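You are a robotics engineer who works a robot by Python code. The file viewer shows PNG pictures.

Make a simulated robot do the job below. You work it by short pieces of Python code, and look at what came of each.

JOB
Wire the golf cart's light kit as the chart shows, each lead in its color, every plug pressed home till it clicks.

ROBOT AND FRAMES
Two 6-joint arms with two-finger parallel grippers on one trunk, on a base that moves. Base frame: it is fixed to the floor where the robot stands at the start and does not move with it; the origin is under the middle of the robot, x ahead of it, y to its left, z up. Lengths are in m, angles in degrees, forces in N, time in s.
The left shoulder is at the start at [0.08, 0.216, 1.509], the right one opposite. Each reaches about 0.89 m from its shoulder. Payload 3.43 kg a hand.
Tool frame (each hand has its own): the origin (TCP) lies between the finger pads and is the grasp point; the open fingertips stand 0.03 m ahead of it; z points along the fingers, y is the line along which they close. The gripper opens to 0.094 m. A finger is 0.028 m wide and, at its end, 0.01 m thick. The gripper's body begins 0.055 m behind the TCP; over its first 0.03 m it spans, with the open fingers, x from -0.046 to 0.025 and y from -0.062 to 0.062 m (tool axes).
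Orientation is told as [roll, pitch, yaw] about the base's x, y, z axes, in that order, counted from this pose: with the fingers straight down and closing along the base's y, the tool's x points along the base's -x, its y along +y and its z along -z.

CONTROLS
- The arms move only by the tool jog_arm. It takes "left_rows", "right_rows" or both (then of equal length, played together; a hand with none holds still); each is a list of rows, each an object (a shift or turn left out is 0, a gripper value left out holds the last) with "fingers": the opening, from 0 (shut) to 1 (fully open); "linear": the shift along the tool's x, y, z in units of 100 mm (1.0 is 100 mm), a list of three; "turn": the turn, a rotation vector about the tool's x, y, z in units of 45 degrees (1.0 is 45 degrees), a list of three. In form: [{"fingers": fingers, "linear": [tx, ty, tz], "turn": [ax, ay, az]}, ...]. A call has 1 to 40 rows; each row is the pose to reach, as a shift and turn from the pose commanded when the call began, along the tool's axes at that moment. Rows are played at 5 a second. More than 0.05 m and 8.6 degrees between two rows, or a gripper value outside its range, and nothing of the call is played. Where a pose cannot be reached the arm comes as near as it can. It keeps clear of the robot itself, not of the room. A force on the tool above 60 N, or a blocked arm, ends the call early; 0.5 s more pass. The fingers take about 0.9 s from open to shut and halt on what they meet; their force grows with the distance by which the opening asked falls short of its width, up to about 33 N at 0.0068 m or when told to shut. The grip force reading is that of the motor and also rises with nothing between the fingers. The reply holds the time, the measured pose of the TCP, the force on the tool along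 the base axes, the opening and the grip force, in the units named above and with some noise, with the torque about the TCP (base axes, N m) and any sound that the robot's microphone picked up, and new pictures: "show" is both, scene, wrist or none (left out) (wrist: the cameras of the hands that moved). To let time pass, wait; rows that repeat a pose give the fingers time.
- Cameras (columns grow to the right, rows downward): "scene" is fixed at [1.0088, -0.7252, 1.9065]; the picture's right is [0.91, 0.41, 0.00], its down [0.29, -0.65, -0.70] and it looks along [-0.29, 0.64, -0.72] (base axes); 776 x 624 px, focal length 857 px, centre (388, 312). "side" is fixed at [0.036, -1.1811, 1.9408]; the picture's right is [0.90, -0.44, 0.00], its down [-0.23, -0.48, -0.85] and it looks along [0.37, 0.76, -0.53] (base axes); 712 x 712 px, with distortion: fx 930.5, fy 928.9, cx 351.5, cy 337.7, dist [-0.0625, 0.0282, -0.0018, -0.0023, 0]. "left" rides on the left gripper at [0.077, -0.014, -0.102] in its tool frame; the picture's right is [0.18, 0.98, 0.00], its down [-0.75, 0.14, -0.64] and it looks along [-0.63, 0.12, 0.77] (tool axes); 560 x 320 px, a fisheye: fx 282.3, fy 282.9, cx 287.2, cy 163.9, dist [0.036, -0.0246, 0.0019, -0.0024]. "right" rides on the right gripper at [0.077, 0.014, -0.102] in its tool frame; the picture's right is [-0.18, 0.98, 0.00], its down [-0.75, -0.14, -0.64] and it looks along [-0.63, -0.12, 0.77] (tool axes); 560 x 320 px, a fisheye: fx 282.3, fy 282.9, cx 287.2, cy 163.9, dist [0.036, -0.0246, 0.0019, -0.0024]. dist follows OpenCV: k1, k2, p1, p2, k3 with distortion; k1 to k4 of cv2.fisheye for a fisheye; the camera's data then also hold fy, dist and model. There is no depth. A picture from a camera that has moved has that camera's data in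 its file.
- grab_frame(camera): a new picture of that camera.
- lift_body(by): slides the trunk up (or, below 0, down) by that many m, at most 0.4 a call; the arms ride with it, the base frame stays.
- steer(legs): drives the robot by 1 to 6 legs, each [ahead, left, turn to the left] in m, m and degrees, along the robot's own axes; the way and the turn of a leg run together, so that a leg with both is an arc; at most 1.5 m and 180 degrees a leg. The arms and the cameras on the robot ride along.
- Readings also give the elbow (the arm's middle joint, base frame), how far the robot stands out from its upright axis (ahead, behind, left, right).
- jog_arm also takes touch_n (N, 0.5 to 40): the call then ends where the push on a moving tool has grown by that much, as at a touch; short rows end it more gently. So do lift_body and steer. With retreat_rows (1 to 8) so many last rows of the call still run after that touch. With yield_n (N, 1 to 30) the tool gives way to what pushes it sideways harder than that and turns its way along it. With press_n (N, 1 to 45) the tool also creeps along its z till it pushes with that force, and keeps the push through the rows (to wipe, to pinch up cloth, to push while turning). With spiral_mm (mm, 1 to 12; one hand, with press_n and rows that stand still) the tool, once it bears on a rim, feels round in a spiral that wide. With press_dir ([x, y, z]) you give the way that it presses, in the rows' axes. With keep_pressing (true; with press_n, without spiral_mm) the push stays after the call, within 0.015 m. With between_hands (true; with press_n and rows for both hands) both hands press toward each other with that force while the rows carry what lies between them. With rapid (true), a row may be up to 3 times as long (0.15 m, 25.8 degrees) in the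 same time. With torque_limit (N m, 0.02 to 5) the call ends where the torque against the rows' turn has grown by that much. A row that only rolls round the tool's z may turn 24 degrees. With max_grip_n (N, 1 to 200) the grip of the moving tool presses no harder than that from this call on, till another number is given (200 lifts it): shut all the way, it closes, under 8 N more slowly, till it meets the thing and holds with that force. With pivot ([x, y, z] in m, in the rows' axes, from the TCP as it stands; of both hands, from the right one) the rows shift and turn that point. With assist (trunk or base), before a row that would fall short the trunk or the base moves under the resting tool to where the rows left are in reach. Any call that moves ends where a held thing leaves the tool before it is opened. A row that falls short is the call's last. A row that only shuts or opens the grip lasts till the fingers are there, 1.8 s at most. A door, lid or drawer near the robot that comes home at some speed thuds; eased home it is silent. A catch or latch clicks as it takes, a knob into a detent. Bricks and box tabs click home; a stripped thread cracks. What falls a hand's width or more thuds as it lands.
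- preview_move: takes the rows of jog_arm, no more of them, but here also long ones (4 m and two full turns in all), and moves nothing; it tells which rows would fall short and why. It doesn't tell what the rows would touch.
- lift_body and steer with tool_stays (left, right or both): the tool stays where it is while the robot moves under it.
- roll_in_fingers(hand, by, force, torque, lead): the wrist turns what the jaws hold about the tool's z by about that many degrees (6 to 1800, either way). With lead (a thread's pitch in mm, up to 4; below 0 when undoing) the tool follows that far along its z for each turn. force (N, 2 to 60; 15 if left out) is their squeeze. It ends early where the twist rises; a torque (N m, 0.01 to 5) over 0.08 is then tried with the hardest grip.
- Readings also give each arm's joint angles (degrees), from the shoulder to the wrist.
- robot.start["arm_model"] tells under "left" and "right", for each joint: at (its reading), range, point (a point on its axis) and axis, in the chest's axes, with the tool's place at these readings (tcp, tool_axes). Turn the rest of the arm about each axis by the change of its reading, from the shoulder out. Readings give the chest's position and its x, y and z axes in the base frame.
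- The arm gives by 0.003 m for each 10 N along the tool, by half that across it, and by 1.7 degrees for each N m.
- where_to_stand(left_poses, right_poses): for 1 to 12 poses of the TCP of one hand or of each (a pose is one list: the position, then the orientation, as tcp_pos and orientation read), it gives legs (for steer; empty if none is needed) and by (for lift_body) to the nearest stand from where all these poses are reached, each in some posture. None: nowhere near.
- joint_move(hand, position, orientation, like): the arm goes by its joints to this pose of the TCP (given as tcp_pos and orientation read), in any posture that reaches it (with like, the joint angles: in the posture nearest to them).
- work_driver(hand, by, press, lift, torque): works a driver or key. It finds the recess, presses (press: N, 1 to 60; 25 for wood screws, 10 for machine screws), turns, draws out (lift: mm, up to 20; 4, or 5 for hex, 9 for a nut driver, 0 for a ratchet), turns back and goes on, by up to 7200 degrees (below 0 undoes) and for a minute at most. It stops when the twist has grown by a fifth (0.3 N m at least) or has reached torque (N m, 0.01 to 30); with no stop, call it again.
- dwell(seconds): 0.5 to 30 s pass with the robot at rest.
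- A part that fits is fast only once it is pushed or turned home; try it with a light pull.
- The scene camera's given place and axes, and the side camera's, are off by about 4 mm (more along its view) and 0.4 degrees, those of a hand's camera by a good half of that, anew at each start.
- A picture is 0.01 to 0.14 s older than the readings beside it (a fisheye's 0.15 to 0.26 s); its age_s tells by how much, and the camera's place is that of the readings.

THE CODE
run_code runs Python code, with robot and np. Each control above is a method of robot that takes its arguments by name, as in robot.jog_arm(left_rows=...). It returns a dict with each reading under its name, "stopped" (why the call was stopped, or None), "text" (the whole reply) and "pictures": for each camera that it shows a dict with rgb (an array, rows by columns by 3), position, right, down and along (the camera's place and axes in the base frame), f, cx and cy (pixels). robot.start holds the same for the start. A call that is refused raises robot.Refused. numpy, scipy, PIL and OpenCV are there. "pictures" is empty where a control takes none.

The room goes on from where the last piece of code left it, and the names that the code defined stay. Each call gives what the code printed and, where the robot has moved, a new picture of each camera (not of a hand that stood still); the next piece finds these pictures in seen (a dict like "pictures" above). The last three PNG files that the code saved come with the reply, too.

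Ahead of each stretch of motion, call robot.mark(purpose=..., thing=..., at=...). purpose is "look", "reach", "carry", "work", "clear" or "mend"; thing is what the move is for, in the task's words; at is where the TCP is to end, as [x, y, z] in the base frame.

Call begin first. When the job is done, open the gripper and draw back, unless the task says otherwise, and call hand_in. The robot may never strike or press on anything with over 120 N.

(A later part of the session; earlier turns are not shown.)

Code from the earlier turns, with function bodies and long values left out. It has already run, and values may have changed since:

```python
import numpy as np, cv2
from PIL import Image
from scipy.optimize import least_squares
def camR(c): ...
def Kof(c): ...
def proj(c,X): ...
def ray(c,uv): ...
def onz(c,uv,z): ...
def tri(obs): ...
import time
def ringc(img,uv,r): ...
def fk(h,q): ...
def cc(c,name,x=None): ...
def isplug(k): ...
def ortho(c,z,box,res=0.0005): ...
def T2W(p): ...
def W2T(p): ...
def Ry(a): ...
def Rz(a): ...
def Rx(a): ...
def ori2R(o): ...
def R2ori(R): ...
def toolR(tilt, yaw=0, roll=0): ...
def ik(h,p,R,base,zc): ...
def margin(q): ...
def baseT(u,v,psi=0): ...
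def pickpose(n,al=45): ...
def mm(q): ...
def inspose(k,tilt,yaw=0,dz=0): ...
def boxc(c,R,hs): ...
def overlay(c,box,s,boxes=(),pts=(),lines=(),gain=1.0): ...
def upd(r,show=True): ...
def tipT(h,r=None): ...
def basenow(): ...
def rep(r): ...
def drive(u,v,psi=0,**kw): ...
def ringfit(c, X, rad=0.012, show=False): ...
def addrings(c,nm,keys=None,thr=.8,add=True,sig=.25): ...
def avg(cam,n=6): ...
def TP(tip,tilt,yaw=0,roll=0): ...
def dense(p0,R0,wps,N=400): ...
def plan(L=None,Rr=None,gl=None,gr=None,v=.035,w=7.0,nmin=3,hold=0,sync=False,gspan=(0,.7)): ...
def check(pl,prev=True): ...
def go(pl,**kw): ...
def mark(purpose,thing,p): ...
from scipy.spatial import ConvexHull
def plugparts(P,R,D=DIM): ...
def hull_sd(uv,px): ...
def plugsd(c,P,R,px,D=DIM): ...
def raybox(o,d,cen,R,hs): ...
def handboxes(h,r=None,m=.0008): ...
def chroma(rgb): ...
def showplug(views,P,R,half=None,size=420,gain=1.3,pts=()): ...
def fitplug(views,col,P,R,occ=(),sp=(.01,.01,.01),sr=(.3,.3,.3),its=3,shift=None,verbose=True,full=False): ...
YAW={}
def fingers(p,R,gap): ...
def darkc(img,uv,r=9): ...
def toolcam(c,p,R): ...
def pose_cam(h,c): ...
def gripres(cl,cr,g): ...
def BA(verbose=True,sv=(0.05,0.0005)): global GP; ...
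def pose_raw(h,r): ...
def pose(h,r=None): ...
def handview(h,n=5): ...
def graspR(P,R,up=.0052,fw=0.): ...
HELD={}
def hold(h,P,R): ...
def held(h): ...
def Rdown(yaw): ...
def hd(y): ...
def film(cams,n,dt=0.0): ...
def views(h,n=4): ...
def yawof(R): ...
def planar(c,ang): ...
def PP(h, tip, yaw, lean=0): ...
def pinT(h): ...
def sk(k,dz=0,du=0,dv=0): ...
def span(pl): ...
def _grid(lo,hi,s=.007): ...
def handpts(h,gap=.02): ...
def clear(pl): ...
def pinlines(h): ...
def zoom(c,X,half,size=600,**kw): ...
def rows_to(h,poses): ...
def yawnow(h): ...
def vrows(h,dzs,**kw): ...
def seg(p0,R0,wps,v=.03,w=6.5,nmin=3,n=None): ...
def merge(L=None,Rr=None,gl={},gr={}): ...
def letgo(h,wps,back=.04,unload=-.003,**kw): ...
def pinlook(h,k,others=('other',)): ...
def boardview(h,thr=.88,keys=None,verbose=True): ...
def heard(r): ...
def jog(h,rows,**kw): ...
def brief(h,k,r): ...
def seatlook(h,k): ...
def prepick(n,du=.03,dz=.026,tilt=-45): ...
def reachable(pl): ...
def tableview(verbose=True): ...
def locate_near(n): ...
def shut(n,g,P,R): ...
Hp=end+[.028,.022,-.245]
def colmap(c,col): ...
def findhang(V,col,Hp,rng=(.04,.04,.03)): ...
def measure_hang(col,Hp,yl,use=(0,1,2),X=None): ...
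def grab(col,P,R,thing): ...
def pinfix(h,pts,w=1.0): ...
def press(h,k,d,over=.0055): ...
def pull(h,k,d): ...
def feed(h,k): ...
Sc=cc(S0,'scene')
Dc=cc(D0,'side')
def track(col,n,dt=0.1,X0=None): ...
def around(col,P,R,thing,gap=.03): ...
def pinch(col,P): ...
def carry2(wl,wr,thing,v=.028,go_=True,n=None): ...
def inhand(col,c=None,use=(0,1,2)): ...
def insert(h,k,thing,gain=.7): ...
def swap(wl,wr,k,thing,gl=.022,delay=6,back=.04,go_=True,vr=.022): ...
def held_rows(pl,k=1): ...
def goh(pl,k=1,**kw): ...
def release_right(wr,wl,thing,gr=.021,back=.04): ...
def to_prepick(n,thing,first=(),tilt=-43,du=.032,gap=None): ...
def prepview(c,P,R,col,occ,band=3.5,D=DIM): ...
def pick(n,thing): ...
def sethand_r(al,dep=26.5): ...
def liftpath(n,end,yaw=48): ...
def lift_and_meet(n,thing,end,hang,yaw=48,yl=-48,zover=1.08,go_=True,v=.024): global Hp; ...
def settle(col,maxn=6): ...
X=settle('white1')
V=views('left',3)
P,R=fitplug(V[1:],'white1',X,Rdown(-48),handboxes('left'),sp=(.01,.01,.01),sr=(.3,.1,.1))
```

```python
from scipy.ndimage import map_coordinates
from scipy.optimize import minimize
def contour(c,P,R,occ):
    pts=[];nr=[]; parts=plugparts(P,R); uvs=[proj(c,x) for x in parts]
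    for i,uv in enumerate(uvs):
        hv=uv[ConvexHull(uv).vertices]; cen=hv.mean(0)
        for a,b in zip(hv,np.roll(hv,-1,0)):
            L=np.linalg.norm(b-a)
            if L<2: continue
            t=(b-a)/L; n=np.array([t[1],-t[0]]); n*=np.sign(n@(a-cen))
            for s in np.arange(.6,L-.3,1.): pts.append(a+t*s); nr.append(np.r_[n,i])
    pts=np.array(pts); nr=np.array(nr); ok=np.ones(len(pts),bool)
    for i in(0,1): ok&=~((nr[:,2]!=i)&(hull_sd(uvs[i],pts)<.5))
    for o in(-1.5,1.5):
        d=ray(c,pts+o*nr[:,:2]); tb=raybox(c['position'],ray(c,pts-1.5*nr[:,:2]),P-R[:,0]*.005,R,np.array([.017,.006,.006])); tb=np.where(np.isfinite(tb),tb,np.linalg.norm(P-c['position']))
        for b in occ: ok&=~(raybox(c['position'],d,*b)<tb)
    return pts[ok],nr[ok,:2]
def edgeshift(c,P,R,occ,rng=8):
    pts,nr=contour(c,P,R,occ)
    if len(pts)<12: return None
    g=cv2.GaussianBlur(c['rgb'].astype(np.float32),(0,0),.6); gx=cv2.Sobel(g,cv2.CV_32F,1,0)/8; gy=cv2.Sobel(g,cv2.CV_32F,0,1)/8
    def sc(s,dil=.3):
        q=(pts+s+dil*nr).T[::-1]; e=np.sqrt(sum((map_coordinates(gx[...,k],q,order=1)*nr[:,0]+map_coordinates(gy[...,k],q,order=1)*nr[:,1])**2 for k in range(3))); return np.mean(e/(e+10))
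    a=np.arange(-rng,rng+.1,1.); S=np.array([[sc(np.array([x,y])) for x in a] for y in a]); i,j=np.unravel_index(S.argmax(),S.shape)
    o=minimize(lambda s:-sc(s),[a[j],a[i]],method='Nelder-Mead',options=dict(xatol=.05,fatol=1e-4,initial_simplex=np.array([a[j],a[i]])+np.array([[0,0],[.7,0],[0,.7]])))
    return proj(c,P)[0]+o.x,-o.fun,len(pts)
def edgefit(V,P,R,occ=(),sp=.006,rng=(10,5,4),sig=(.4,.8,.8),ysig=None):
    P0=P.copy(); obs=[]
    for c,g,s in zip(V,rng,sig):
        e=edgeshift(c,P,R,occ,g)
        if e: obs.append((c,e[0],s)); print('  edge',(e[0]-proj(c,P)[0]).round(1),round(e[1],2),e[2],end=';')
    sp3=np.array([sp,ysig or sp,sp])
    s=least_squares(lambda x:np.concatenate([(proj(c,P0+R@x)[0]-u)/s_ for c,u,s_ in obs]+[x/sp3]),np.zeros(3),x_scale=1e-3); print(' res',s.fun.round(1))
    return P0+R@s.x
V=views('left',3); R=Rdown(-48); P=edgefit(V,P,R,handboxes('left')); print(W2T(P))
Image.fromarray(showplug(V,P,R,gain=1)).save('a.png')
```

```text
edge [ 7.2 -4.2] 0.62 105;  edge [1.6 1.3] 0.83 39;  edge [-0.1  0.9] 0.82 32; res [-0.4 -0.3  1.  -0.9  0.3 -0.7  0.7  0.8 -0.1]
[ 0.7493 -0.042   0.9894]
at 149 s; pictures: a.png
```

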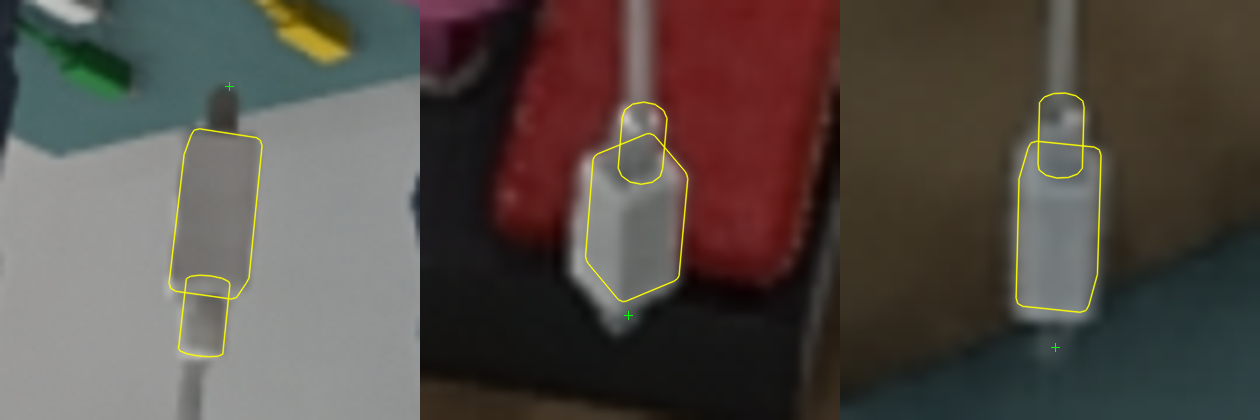

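```python
def around(col,P,R,thing,gap=.03):
    yl=float(np.clip(yawof(R),yawnow('left')-15,yawnow('left')+15))
    g=TP(W2T(P)+0.003*hd(yl)+[0,0,-0.0005],35,yl)
    ps=seg(*pose('left'),[g],v=.012,w=3); pl=merge(ps,None,gl={len(ps)-3:gap})
    mark('reach',thing,g[0]); r=jog('left',held_rows(pl)[0]['left_rows'])
    V=views('left',1)
    if col.startswith('white'): Rn_=Rdown(yl); Pn=edgefit(V,P,Rn_,handboxes('left',m=0),rng=(14,5,4))
    else:
        X,s=findhang(V[:2],col,W2T(P),rng=(.016,.016,.006))
        Pn,Rn_=fitplug(V,col,X,Rdown(yl),handboxes('left',m=0),sp=(.005,.005,.005),sr=(.3,.1,.1),shift=[.05,.7,.7],verbose=False)
    p,Rh=pose('left'); print('t',r['time_s'],'in tool',(Rh.T@(Pn-p)*1e3).round(1),'moved',((W2T(Pn-P))*1e3).round(1),'yaw',round(yawof(Rn_)-yl,1))
    Image.fromarray(showplug(V,Pn,Rn_,gain=1.4)).save('b.png'); return Pn,Rn_
P,R=around('white1',T2W([.7475,-.0445,.9894]),Rdown(-48),'white lead')
```

```text
edge [-1.7 -0.7] 0.68 141;  edge [-1.   0.5] 0.72 33; res [-0.1 -0.1  0.5 -0.3  0.  -0.2 -0. ]
t 150.8 in tool [ 2.9  1.3 28.6] moved [-0.9 -0.5 -0.2] yaw -0.0
at 151 s; pictures: scene, left, side, b.png
```

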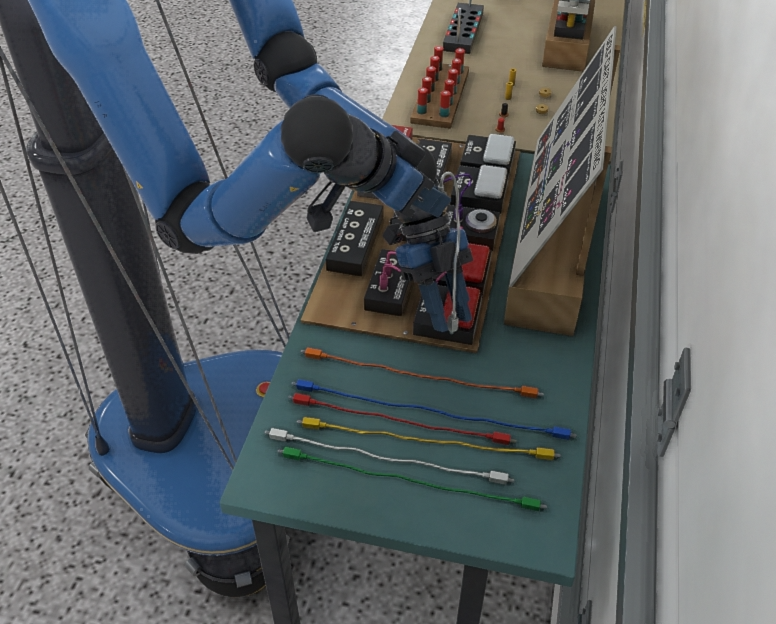

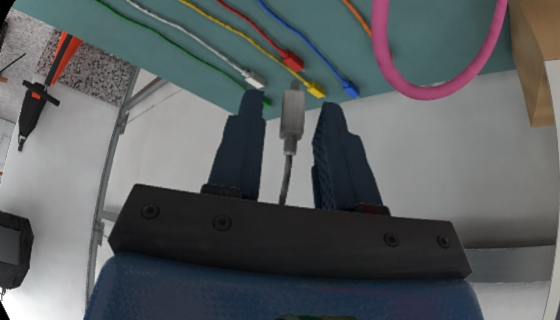

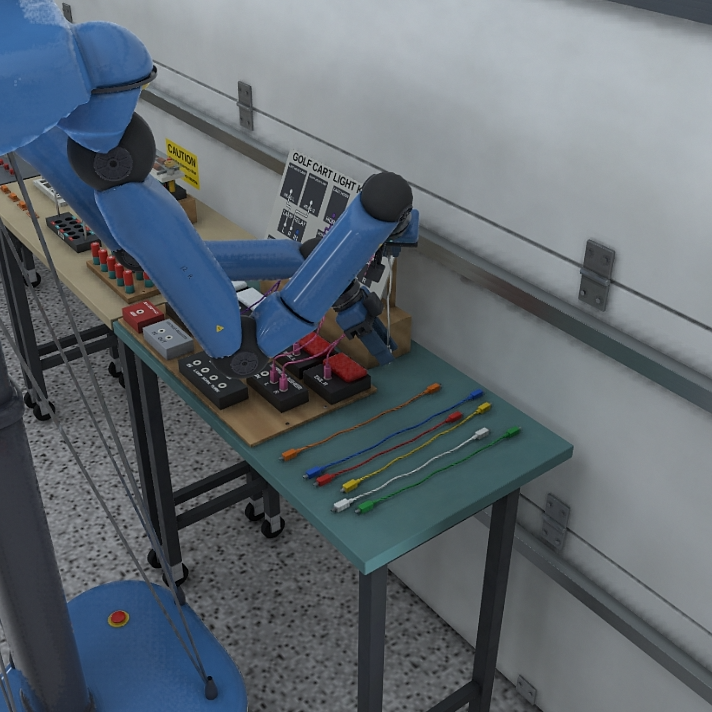

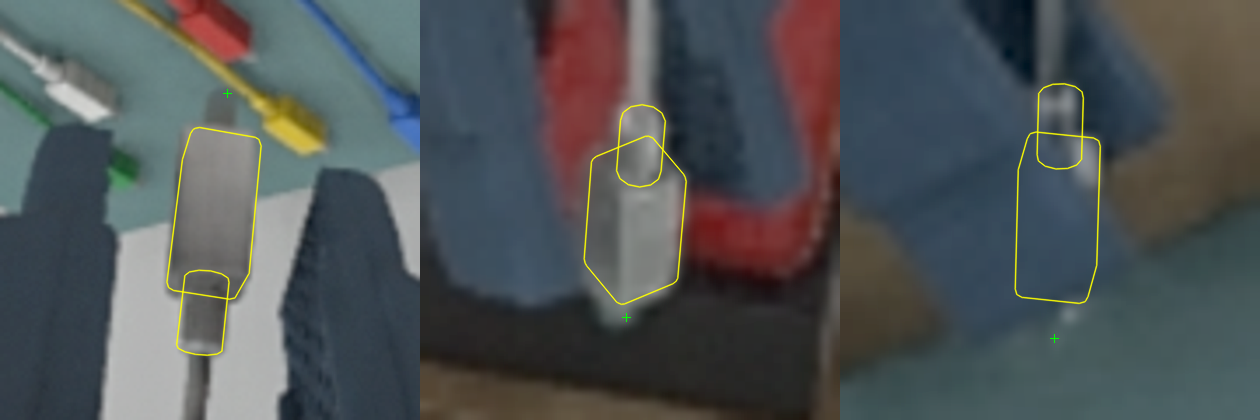

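```python
_inhand=inhand
def inhand(col,c=None,use=(0,1,2)):
    if not col.startswith('white'): return _inhand(col,c,use)
    V=views('left',3); p,Rh=pose('left'); c0,Rp0=planar([.001,0,.0285] if c is None else c,35.3)
    Pn=edgefit(V,p+Rh@c0,Rh@Rp0,handboxes('left',m=0),sp=.002,ysig=.0004,rng=(5,2,2),sig=(.4,1.2,1.2)); hold('left',Pn,Rh@Rp0)
    HELD['left']=planar(HELD['left'][0],35.3); HELD['left']=(HELD['left'][0]+[0,-.0003,0],HELD['left'][1]); ims=[]
    for c in V:
        hh=int(max(16,c['f']*.033/np.linalg.norm(Pn-c['position']))); u=proj(c,Pn)[0]; ims.append(cv2.resize(overlay(c,(int(u[0])-hh,int(u[1])-hh,int(u[0])+hh,int(u[1])+hh),210/hh,gain=1.6),(420,420)))
    Image.fromarray(np.vstack([showplug(V,*held('left'),gain=1.6),np.hstack(ims)])).save('a.png')
pinch('white1',P)
print('purple loop top',W2T(tri([(Sc,(464,174)),(Dc,(277,283))])[0]))
DU,DV=-0.035,0.27
wl=[PP('left',[0.745,-0.01,1.04],-42),PP('left',[0.695-DU,0.43-DV,1.075],-15)]
wr=[PP('right',[0.70,-0.07,1.195],42),PP('right',[0.605-DU,0.275-DV,1.125],33)]
carry2(wl,wr,'white lead',go_=False)
```

```text
shift [1.4 0.6 0.1] gap 0.0116 32.6
  edge [ 3.5 -0.7] 0.64 43;  edge [-0.7  1.6] 0.81 23; res [-1.9 -0.4  0.8 -2.   0.1  3.2 -0.6]
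in hand left [ 2.1  1.3 28. ] axis [ 0.5779 -0.      0.8161] tip [14.8  1.3 45.9]
purple loop top [0.7082 0.273  1.019 ]
left rows 12 margins [44, 49, 47, 43, 40, 37, 34, 32, 31, 30, 29, 29] end [-29.  10.   0. 110.  -8. -86.  12.]
right rows 12 margins [1, 2, 4, 6, 8, 10, 11, 10, 9, 8, 8, 8] end [  9. -11.   0. 139.  28. -91. -32.]
span [0.239 0.218 0.19  0.167 0.156 0.152 0.154 0.159 0.166 0.176 0.183 0.186]
hand-hand mm [78, 65, 55, 44, 41, 44, 54, 66, 78, 90, 98, 100]
left to table/board mm [122, 140, 163, 182, 165, 154, 151, 125, 126, 131, 134, 135]
right to table/board mm [358, 353, 344, 334, 324, 315, 306, 298, 289, 281, 275, 274]
at 152 s; pictures: scene, left, side, a.png
```

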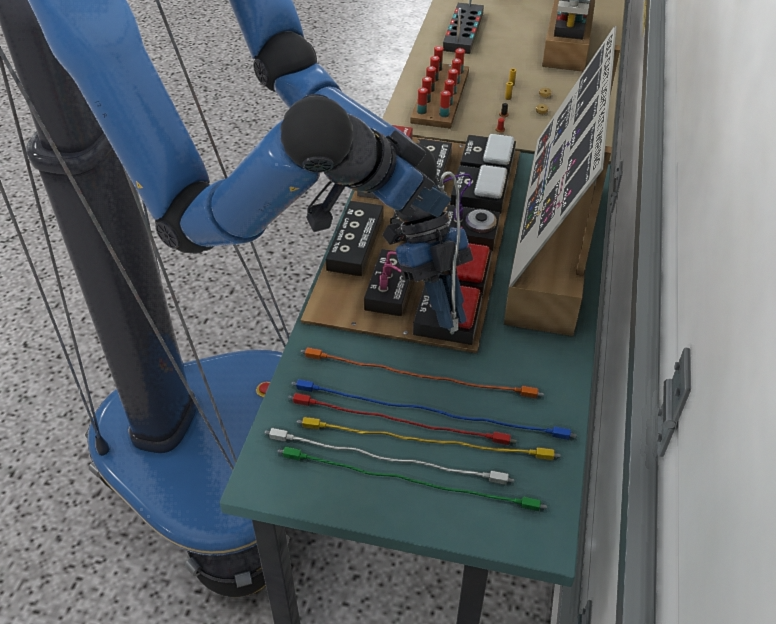

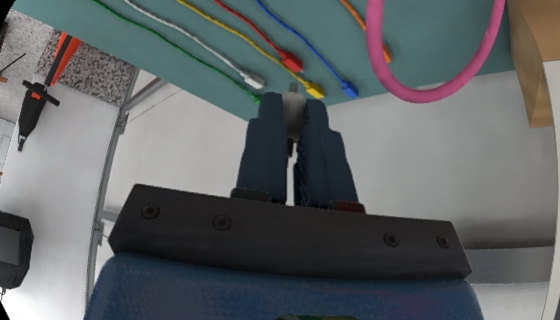

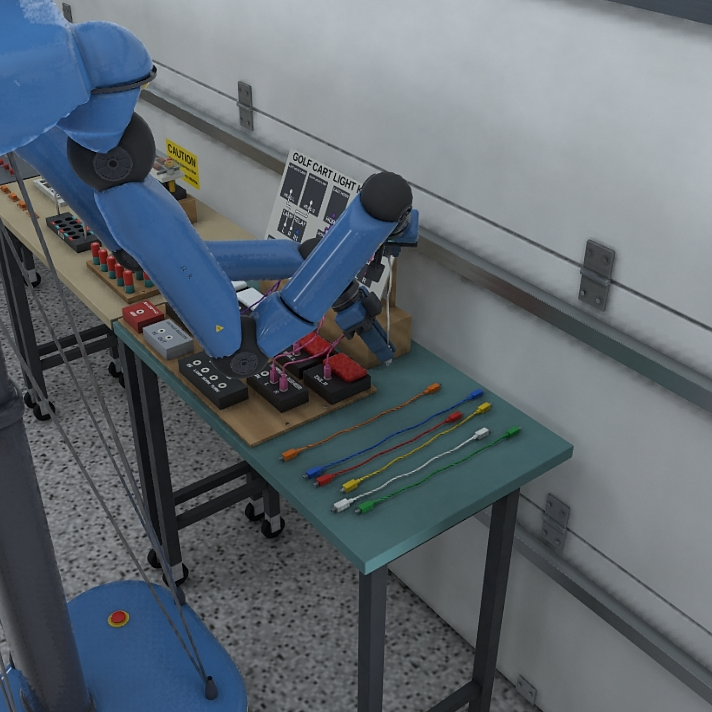

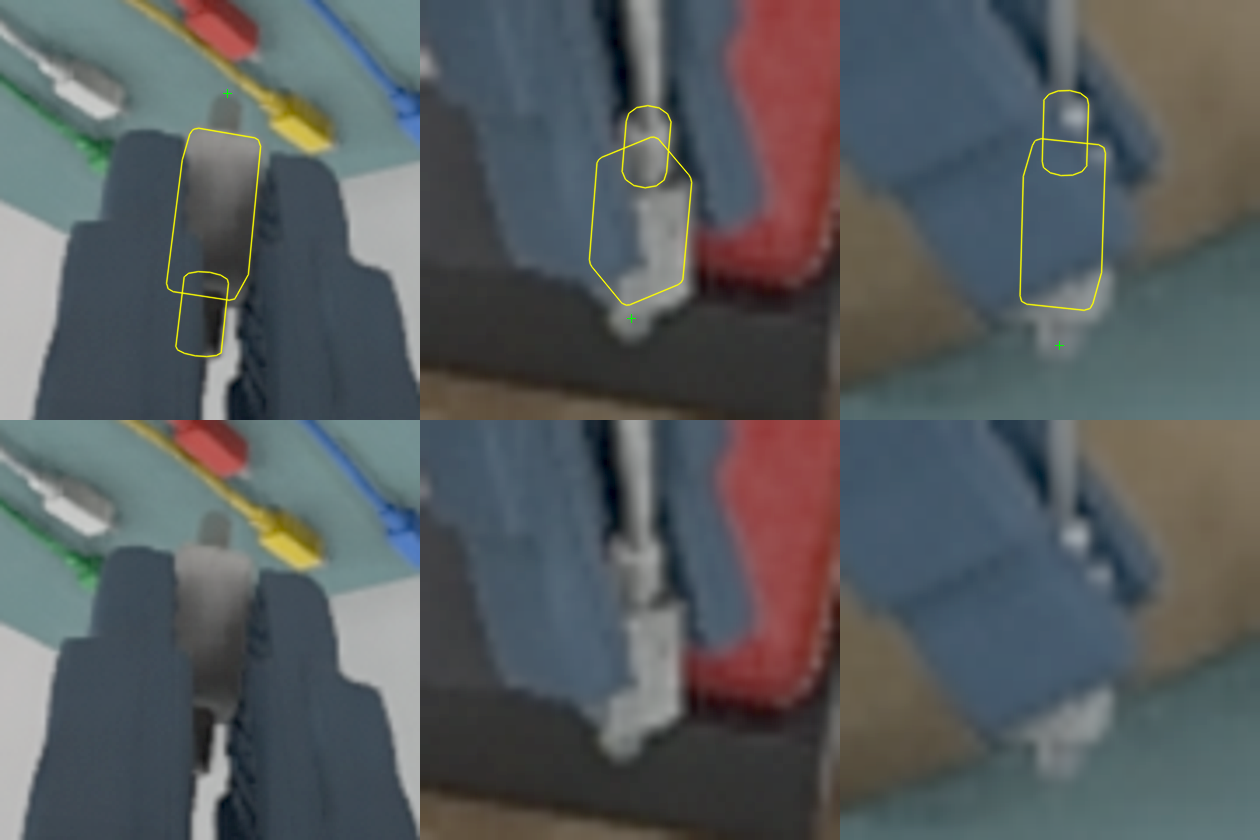

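```python
HELD['left']=(HELD['left'][0]+np.array([-.0007,0,.001]),HELD['left'][1])
def carry2(wl,wr,thing,v=.028,go_=True,hold=0):
    n=max(len(seg(*pose('left'),wl,v=v)),len(seg(*pose('right'),wr,v=v)))
    pl=merge(seg(*pose('left'),wl,n=n),seg(*pose('right'),wr,n=n)); check(pl,False); span(pl); clear(pl)
    if not reachable(pl): print(robot.preview_move(**pl[0])['text']); return False
    if go_: mark('carry',thing,wl[-1][0]); goh(pl,hold)
    return True
wl=[PP('left',[0.745,-0.005,1.04],-42),PP('left',[0.695-DU,0.43-DV,1.075],-15)]
wr=[PP('right',[0.705,-0.075,1.20],42),PP('right',[0.605-DU,0.275-DV,1.125],33)]
if carry2(wl,wr,'white lead'):
    mark('carry','white lead to HEAD R',PP('left',sk('HEADR',.18),-15)[0]); r=drive(0.177+DU,0.165+DV)
    wl=[PP('left',sk('HEADR',.06),-12),PP('left',sk('HEADR',.013),-12)]
    wr=[PP('right',[0.575,0.295,1.025],32)]
    if carry2(wl,wr,'white lead to HEAD R',v=.025,hold=1): vs=pinlook('left','HEADR')
```

```text
left rows 12 margins [44, 49, 47, 43, 40, 37, 34, 32, 31, 29, 29, 28] end [-29.  10.   0. 111.  -8. -86.  12.]
right rows 12 margins [1, 2, 4, 5, 8, 10, 11, 10, 9, 8, 8, 8] end [  9. -11.   0. 139.  28. -91. -32.]
span [0.24  0.222 0.196 0.173 0.161 0.156 0.156 0.16  0.167 0.176 0.184 0.186]
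hand-hand mm [80, 71, 63, 52, 48, 49, 57, 67, 79, 91, 98, 100]
left to table/board mm [122, 139, 162, 174, 157, 152, 151, 122, 127, 132, 135, 136]
right to table/board mm [359, 355, 347, 337, 327, 317, 308, 299, 290, 282, 276, 273]
t 154.6 stopped: None ["left joints allow a turn about the tool's z of: [180.0, -160.0]", "right joints allow a turn about the tool's z of: [200.0, -140.0]"] base [0.1772 0.1651] 0.2 zc 1.5093
  l tip [0.7349 0.1598 1.0958] ori [  0.1 -34.9 -15.4] F [ 0.  -0.5 -0.6] gap 0.0116 33.0 q [-28  10   0 110  -8 -87  11]
  r tip [0.6379 0.0017 1.1461] ori [ -0.3 -44.8  33. ] F [-0.6  0.1 -0.5] gap 0.011 33.3 q [  9 -10   0 139  28 -91 -32]
t 156.9 stopped: None [] base [0.1431 0.427 ] 0.1 zc 1.5092
  l tip [0.6998 0.4273 1.0964] ori [  0.2 -35.  -14.9] F [0.6 0.9 0.3] gap 0.0116 32.4 q [-28  10   0 110  -7 -86  11]
  r tip [0.606  0.2672 1.1462] ori [ -0.1 -44.7  33.3] F [-0.  -0.7  0.5] gap 0.011 33.2 q [  9 -10   0 139  28 -92 -32]
left rows 10 margins [29, 32, 36, 39, 43, 47, 50, 54, 57, 58] end [-28.   6.   0.  84. -11. -56.  20.]
right rows 10 margins [9, 9, 10, 11, 12, 13, 15, 16, 17, 17] end [  2. -23.   0. 129.  25. -68. -35.]
span [0.187 0.19  0.193 0.197 0.201 0.205 0.21  0.215 0.219 0.221]
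hand-hand mm [101, 99, 97, 95, 93, 91, 89, 87, 87, 88]
left to table/board mm [165, 158, 141, 120, 99, 78, 57, 36, 19, 13]
right to table/board mm [231, 221, 209, 197, 185, 173, 161, 149, 139, 135]
t 159.3 stopped: None ["left joints allow a turn about the tool's z of: [190.0, -150.0]", "right joints allow a turn about the tool's z of: [200.0, -130.0]"] base [0.1431 0.4273] 0.1 zc 1.5086
  l tip [0.7017 0.4329 0.925 ] ori [ -0.2 -35.4 -12. ] F [ 0.6 -0.5  0.5] gap 0.0114 32.9 q [-29   6   0  84 -11 -56  19]
  r tip [0.5708 0.296  1.0467] ori [ -0.2 -44.8  32.7] F [0.6 0.4 0.1] gap 0.011 32.5 q [  3 -24   0 130  25 -69 -36]
left rings ['HEADL', 'HEADR'] corr deg [ 0.05  0.03 -0.05] mm [ 0.  -0.6  2.5] res [ 0.1  0.1 -0.1 -0. ]
right rings ['HEADL', 'HEADR', 'LR_L'] corr deg [ 0.1   0.13 -0.04] mm [ 1.1 -0.6  0.6] res [ 0.   0.1 -0.1 -0.1 -0.   0.2]
pin - socket [ 1.2  2.6 17.3]
at 159 s; pictures: scene, right, left, side, a.png
```

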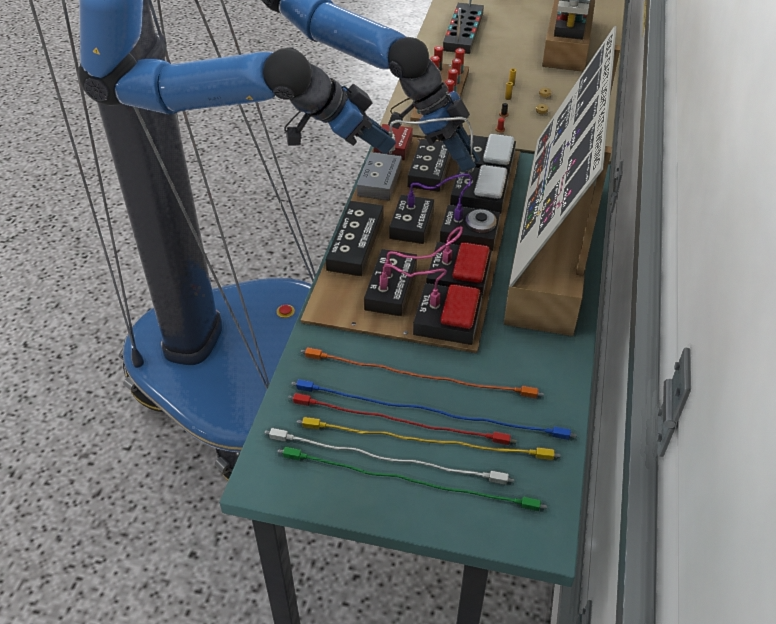

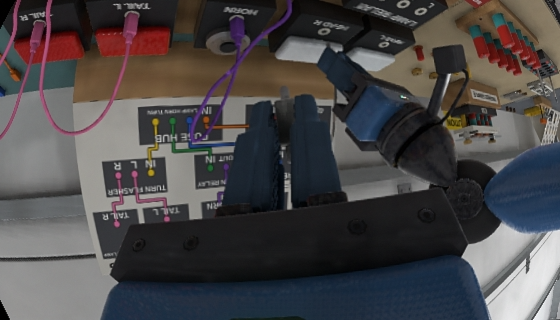

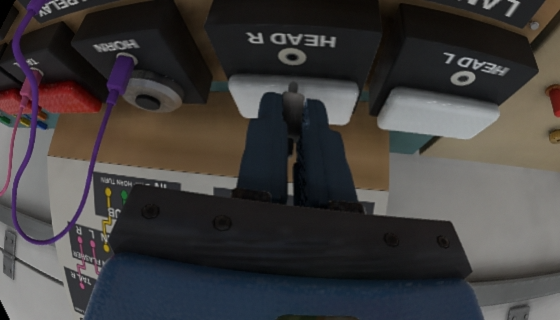

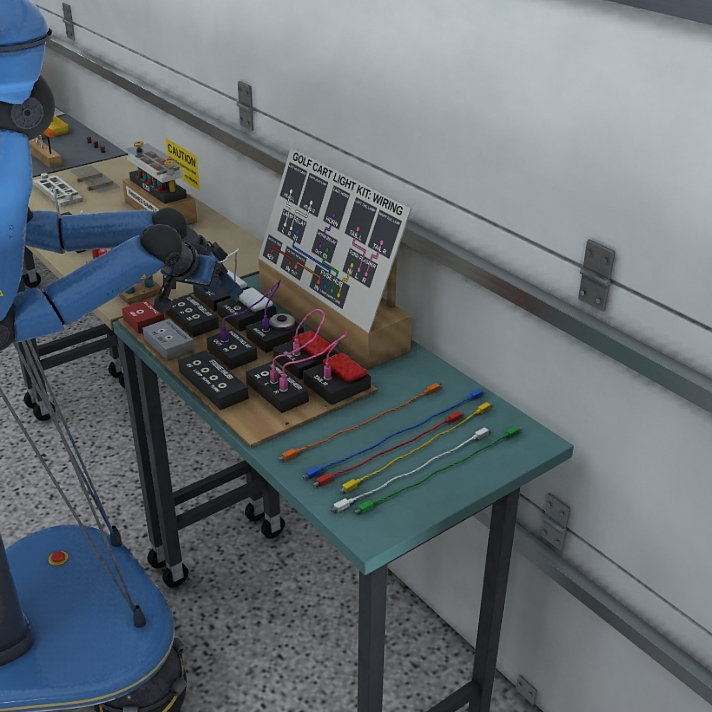

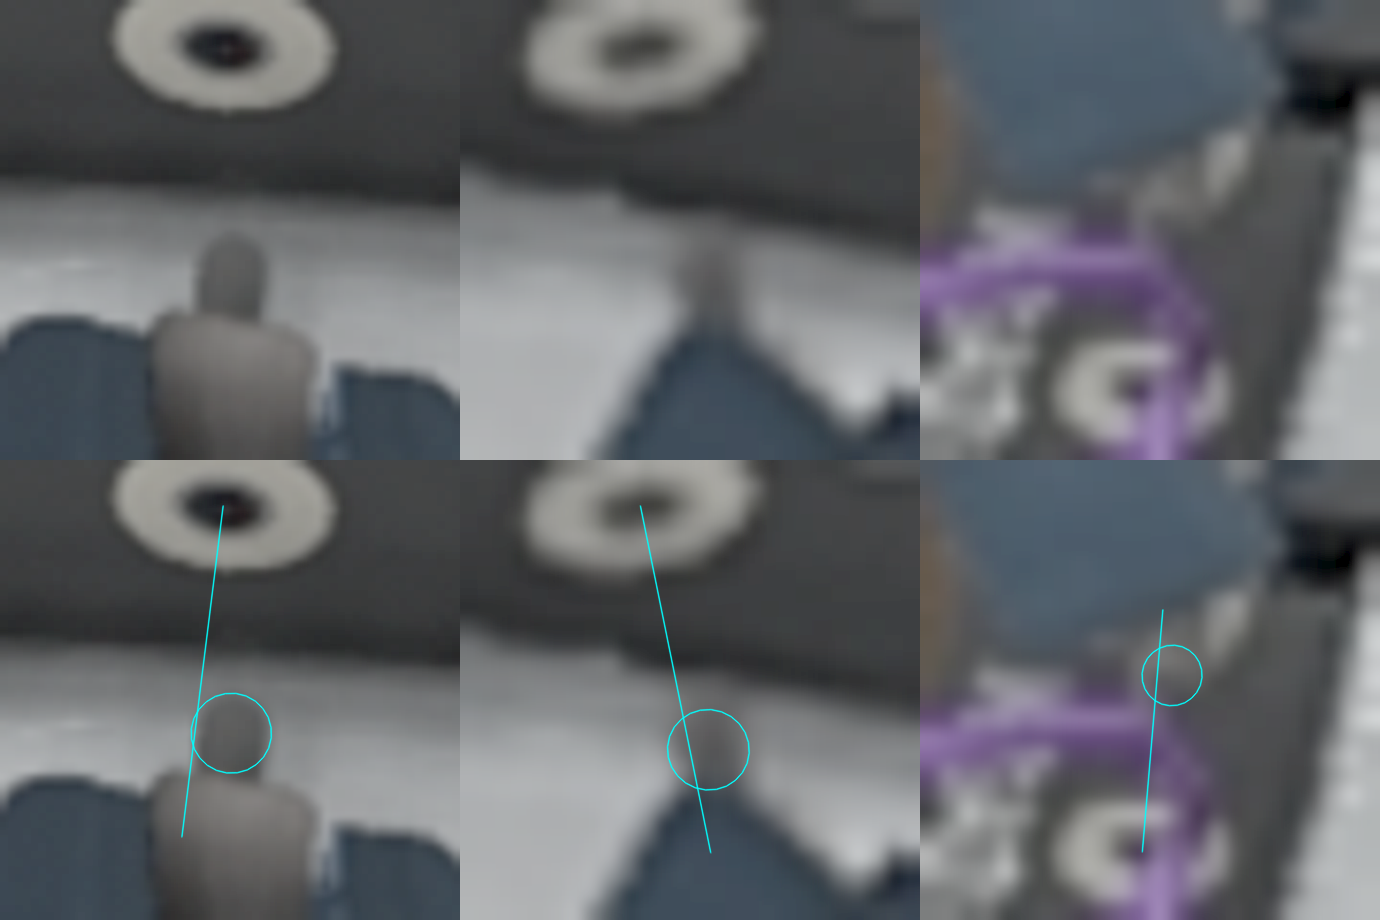

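```python
ok=insert('left','HEADR','white lead plug into HEAD R',gain=.85); seatlook('left','HEADR')
```

```text
t 160.2 pin-socket [ 0.1 -0.7  3.7] F [ 0.1 -0.1  0.2] []  gap 0.0114
t 161.6 pin-socket [ 0.2  0.1 -5. ] F [0.8 2.6 8.3] []  gap 0.0114
t 163.0 pin-socket [ 0.1 -0.1 -9.1] F [-1.8  2.4  7.7] ['heard: snap']  gap 0.0114
t 163.9 pin-socket [ 0.1 -0.  -9.5] F [ 3.2 -2.2 -3.8] []  gap 0.0114
HOLDS
box (253, 69, 323, 139) scale 6.571428571428571
box (310, 21, 338, 49) scale 16.428571428571427
box (456, 166, 480, 190) scale 19.166666666666668
at 164 s; pictures: scene, left, side, a.png
```

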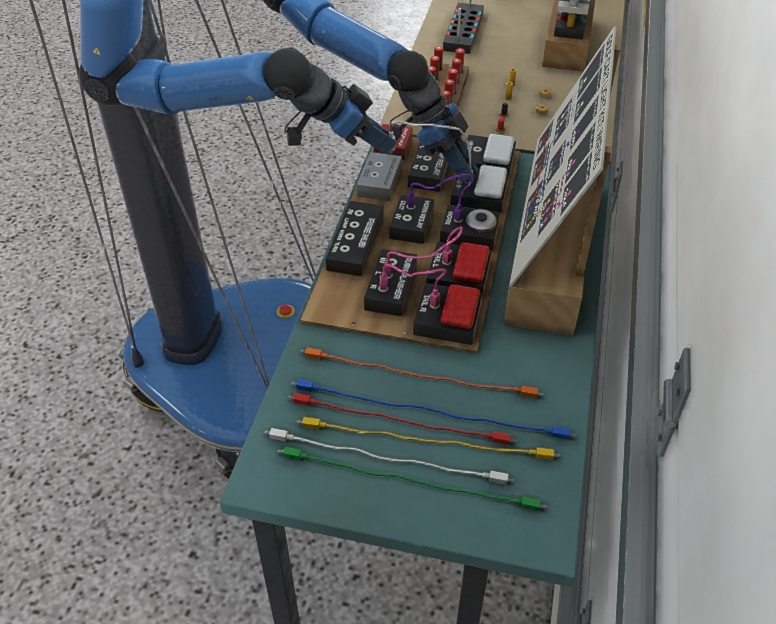

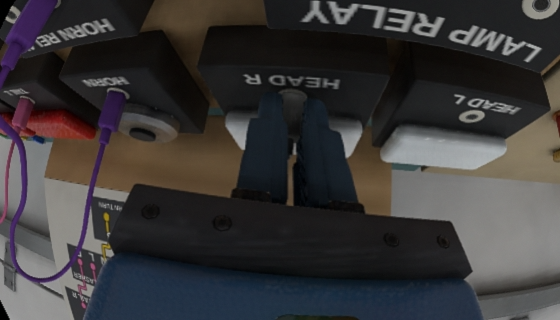

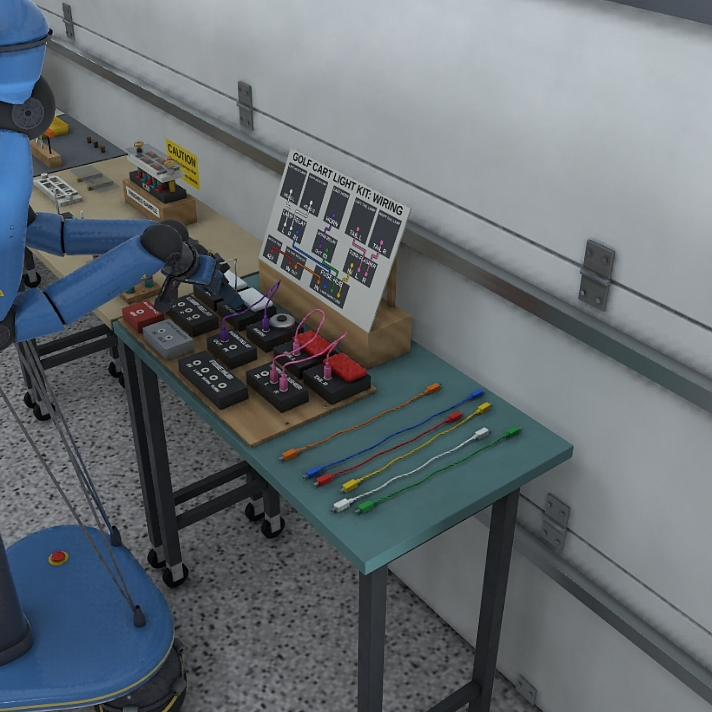

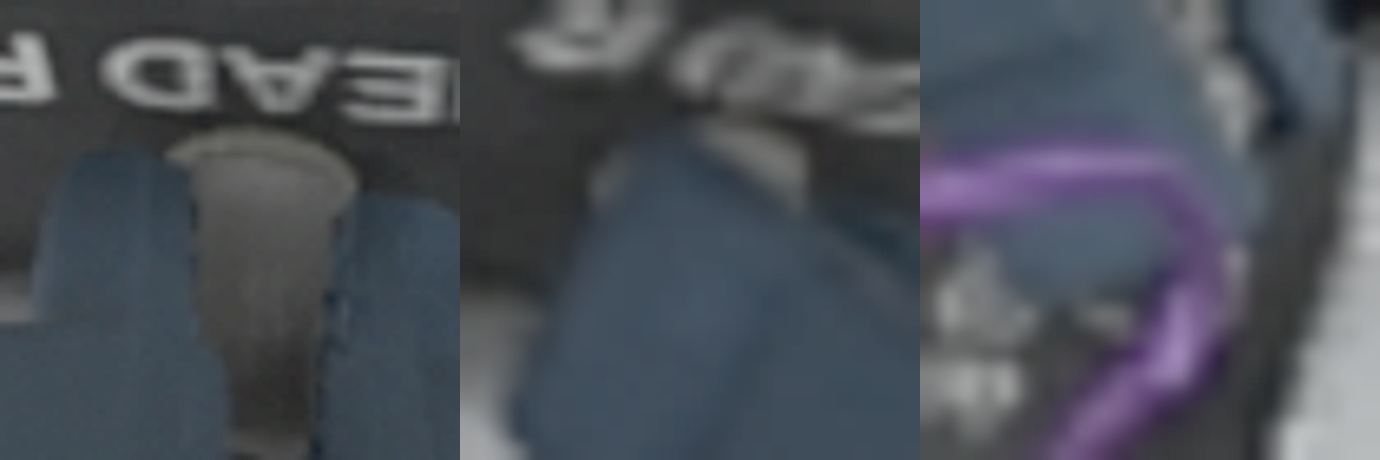

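```python
o=tri([(Sc,(445,92)),(Dc,(147,266))]); print('red pin top',W2T(o[0]),o[1])
def swap(wl,wr,k,thing,gl=.022,delay=6,back=.04,go_=True,vr=.022):
    HELD['left']=None; handview('right',2); boardview('right',verbose=False)
    Ls=letgo('left',wl,unload=-.003,back=back,v=.03); Rs=[pose('right')]*delay+seg(*pose('right'),wr,v=vr)
    pl=merge(Ls,Rs,gl={0:gl}); check(pl,False); clear(pl)
    if not reachable(pl): print(robot.preview_move(**pl[0])['text']); return False
    if go_: mark('carry',thing,wr[-1][0]); goh(pl); pinlook('right',k)
    return True
wl=[TP([0.655,0.53,0.985],35,-30),TP([0.645,0.65,0.995],35,-48)]
wr=[PP('right',[0.585,0.425,0.99],20),PP('right',sk('LR_R',.04),12),PP('right',sk('LR_R',.012),12)]
if o[0][2]<.95: swap(wl,wr,'LR_R','white lead to LAMP RELAY R',delay=7)
```

```text
red pin top [0.6058 0.6825 0.9201] [array([-0. ,  0.7]), array([-0.3, -0.6])]
left rows 23 margins [56, 56, 56, 58, 59, 54, 48, 44, 41, 39, 38, 38, 34, 30, 27, 26, 26, 26, 26, 26, 26, 26, 26] end [ 18.  -1.   0. 105.  32. -88. -62.]
right rows 23 margins [17, 17, 17, 17, 17, 17, 17, 17, 17, 18, 19, 20, 22, 25, 28, 31, 35, 39, 44, 49, 52, 55, 55] end [-48.  -5.   0.  91. -32. -52.  48.]
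hand-hand mm [93, 93, 93, 90, 83, 84, 104, 124, 138, 148, 157, 168, 180, 188, 185, 171, 152, 135, 122, 118, 125, 128, 129]
left to table/board mm [1, 1, 1, 6, 19, 41, 58, 70, 80, 87, 91, 94, 96, 97, 97, 97, 97, 97, 97, 97, 97, 97, 97]
right to table/board mm [136, 136, 136, 136, 136, 136, 136, 135, 135, 133, 129, 124, 118, 111, 104, 95, 85, 73, 60, 43, 25, 15, 12]
t 168.9 stopped: None ["left joints allow a turn about the tool's z of: [110.0, -230.0]", "right joints allow a turn about the tool's z of: [120.0, -220.0]"] base [0.1431 0.4273] 0.1 zc 1.5094
  l tip [0.6431 0.6539 0.995 ] ori [ -0.2 -35.2 -47.8] F [ 0.3  0.4 -0.4] gap 0.0222 0.1 q [ 17  -1   0 105  32 -88 -62]
  r tip [0.5995 0.4881 0.9235] ori [  0.2 -45.2  11.5] F [1.1 0.7 0. ] gap 0.011 33.1 q [-48  -6   0  92 -32 -52  49]
right rings ['HR_IN', 'LR_IN', 'LR_L', 'LR_R'] corr deg [ 0.02  0.19 -0.04] mm [ 0.1 -1.  -0.2] res [-0.1 -0.   0.3 -0.1 -0.1  0.  -0.2  0.2]
left rings ['HEADL', 'LR_L', 'LR_R'] corr deg [ 0.02  0.03 -0.02] mm [ 0.3 -0.5  0. ] res [-0.1  0.   0.1  0.2 -0.  -0.2]
pin - socket [-1.1 -0.1 12.6]
at 169 s; pictures: scene, right, left, side, a.png
```

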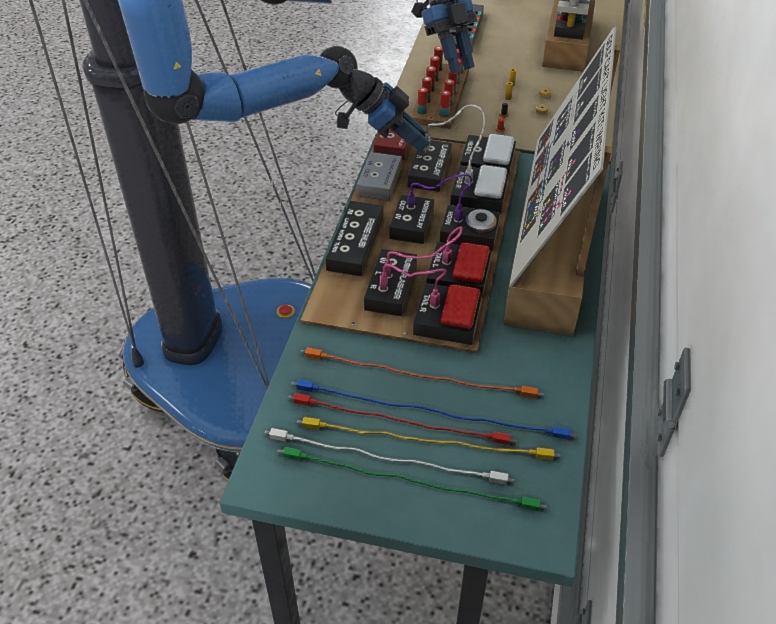

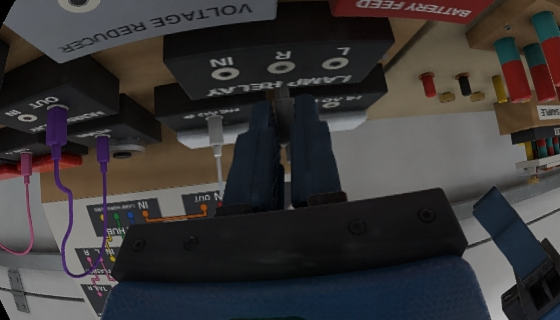

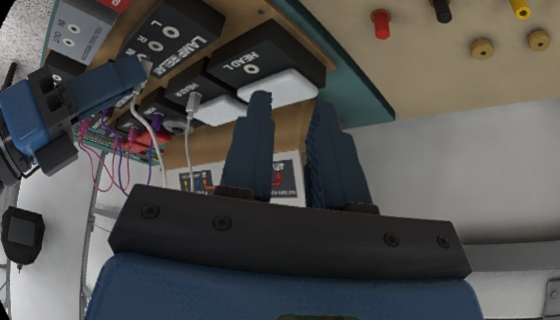

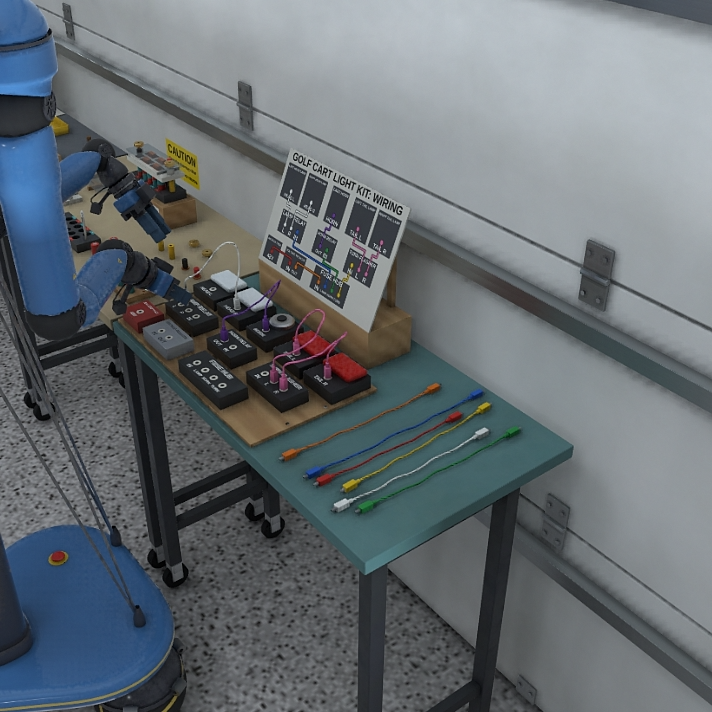

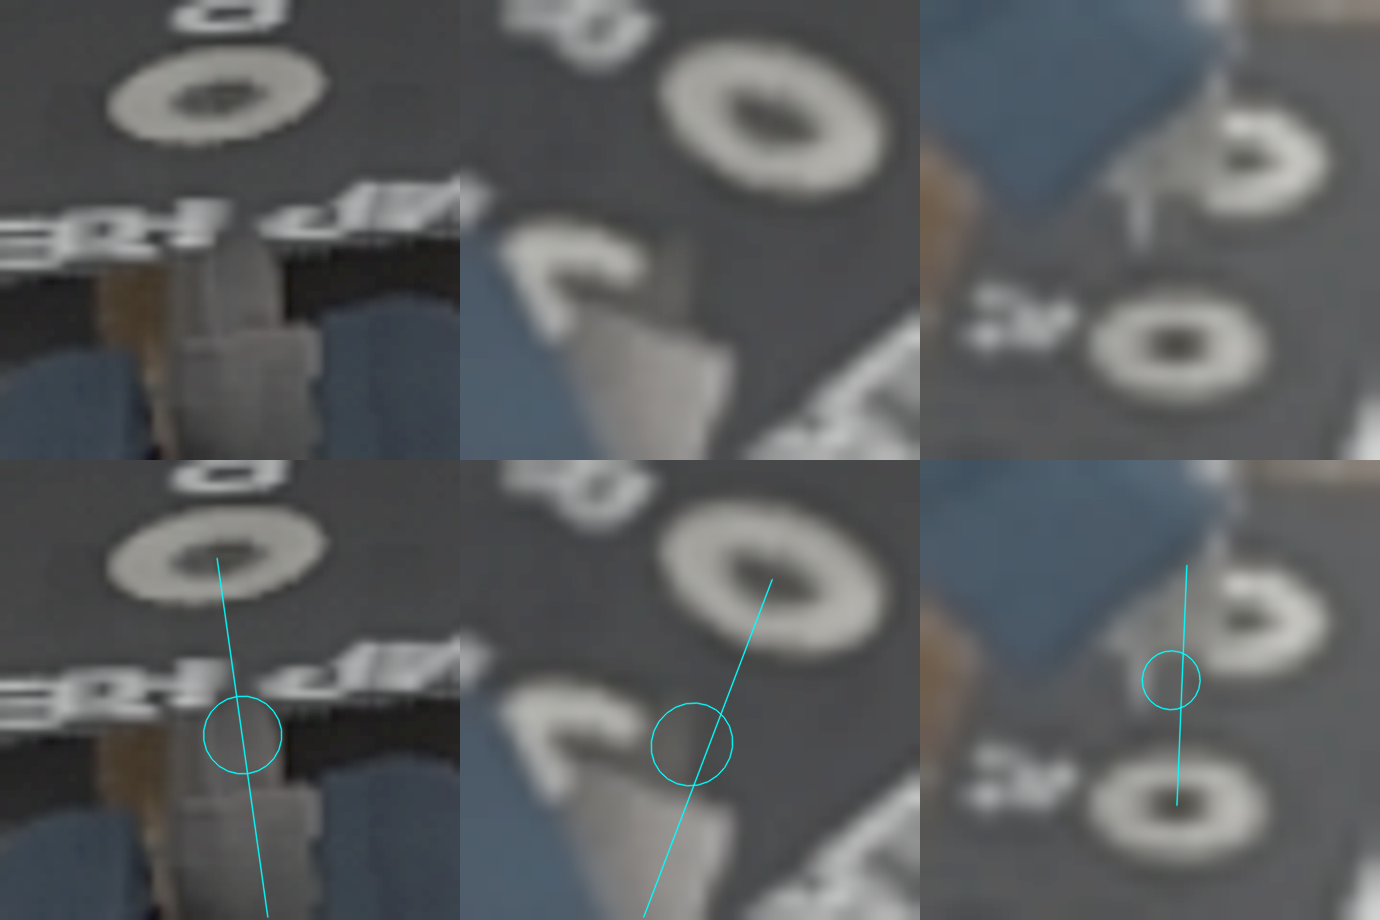

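```python
pinfix('right',{0:(244,272),1:(664,275),2:(1154,222)}); print((pinT('right')-sk('LR_R'))*1e3)
ok=insert('right','LR_R','white lead plug into LAMP RELAY R',gain=.85); seatlook('right','LR_R')
```

```text
pin fix mm [ 1.2  0.1 -1.4] [array([-0.5, -0.5]), array([0.3, 0.1]), array([-0.1, -0.2])]
[-2.981  -0.4046 12.7527]
t 170.0 pin-socket [-1.  -0.6  5.6] F [0.  0.1 1. ] []  gap 0.011
t 171.2 pin-socket [-0.3  0.1 -3.1] F [-0.6 -0.1  5.4] []  gap 0.011
t 172.8 pin-socket [ -0.1   0.1 -10.1] F [-2.7 -2.3 10.6] ['heard: snap']  gap 0.011
t 173.7 pin-socket [  0.    0.2 -10.1] F [-0.3 -0.1 -5.6] []  gap 0.011
HOLDS
box (251, 77, 319, 145) scale 6.764705882352941
box (136, 33, 170, 67) scale 13.529411764705882
box (415, 143, 439, 167) scale 19.166666666666668
at 174 s; pictures: scene, right, side, a.png
```

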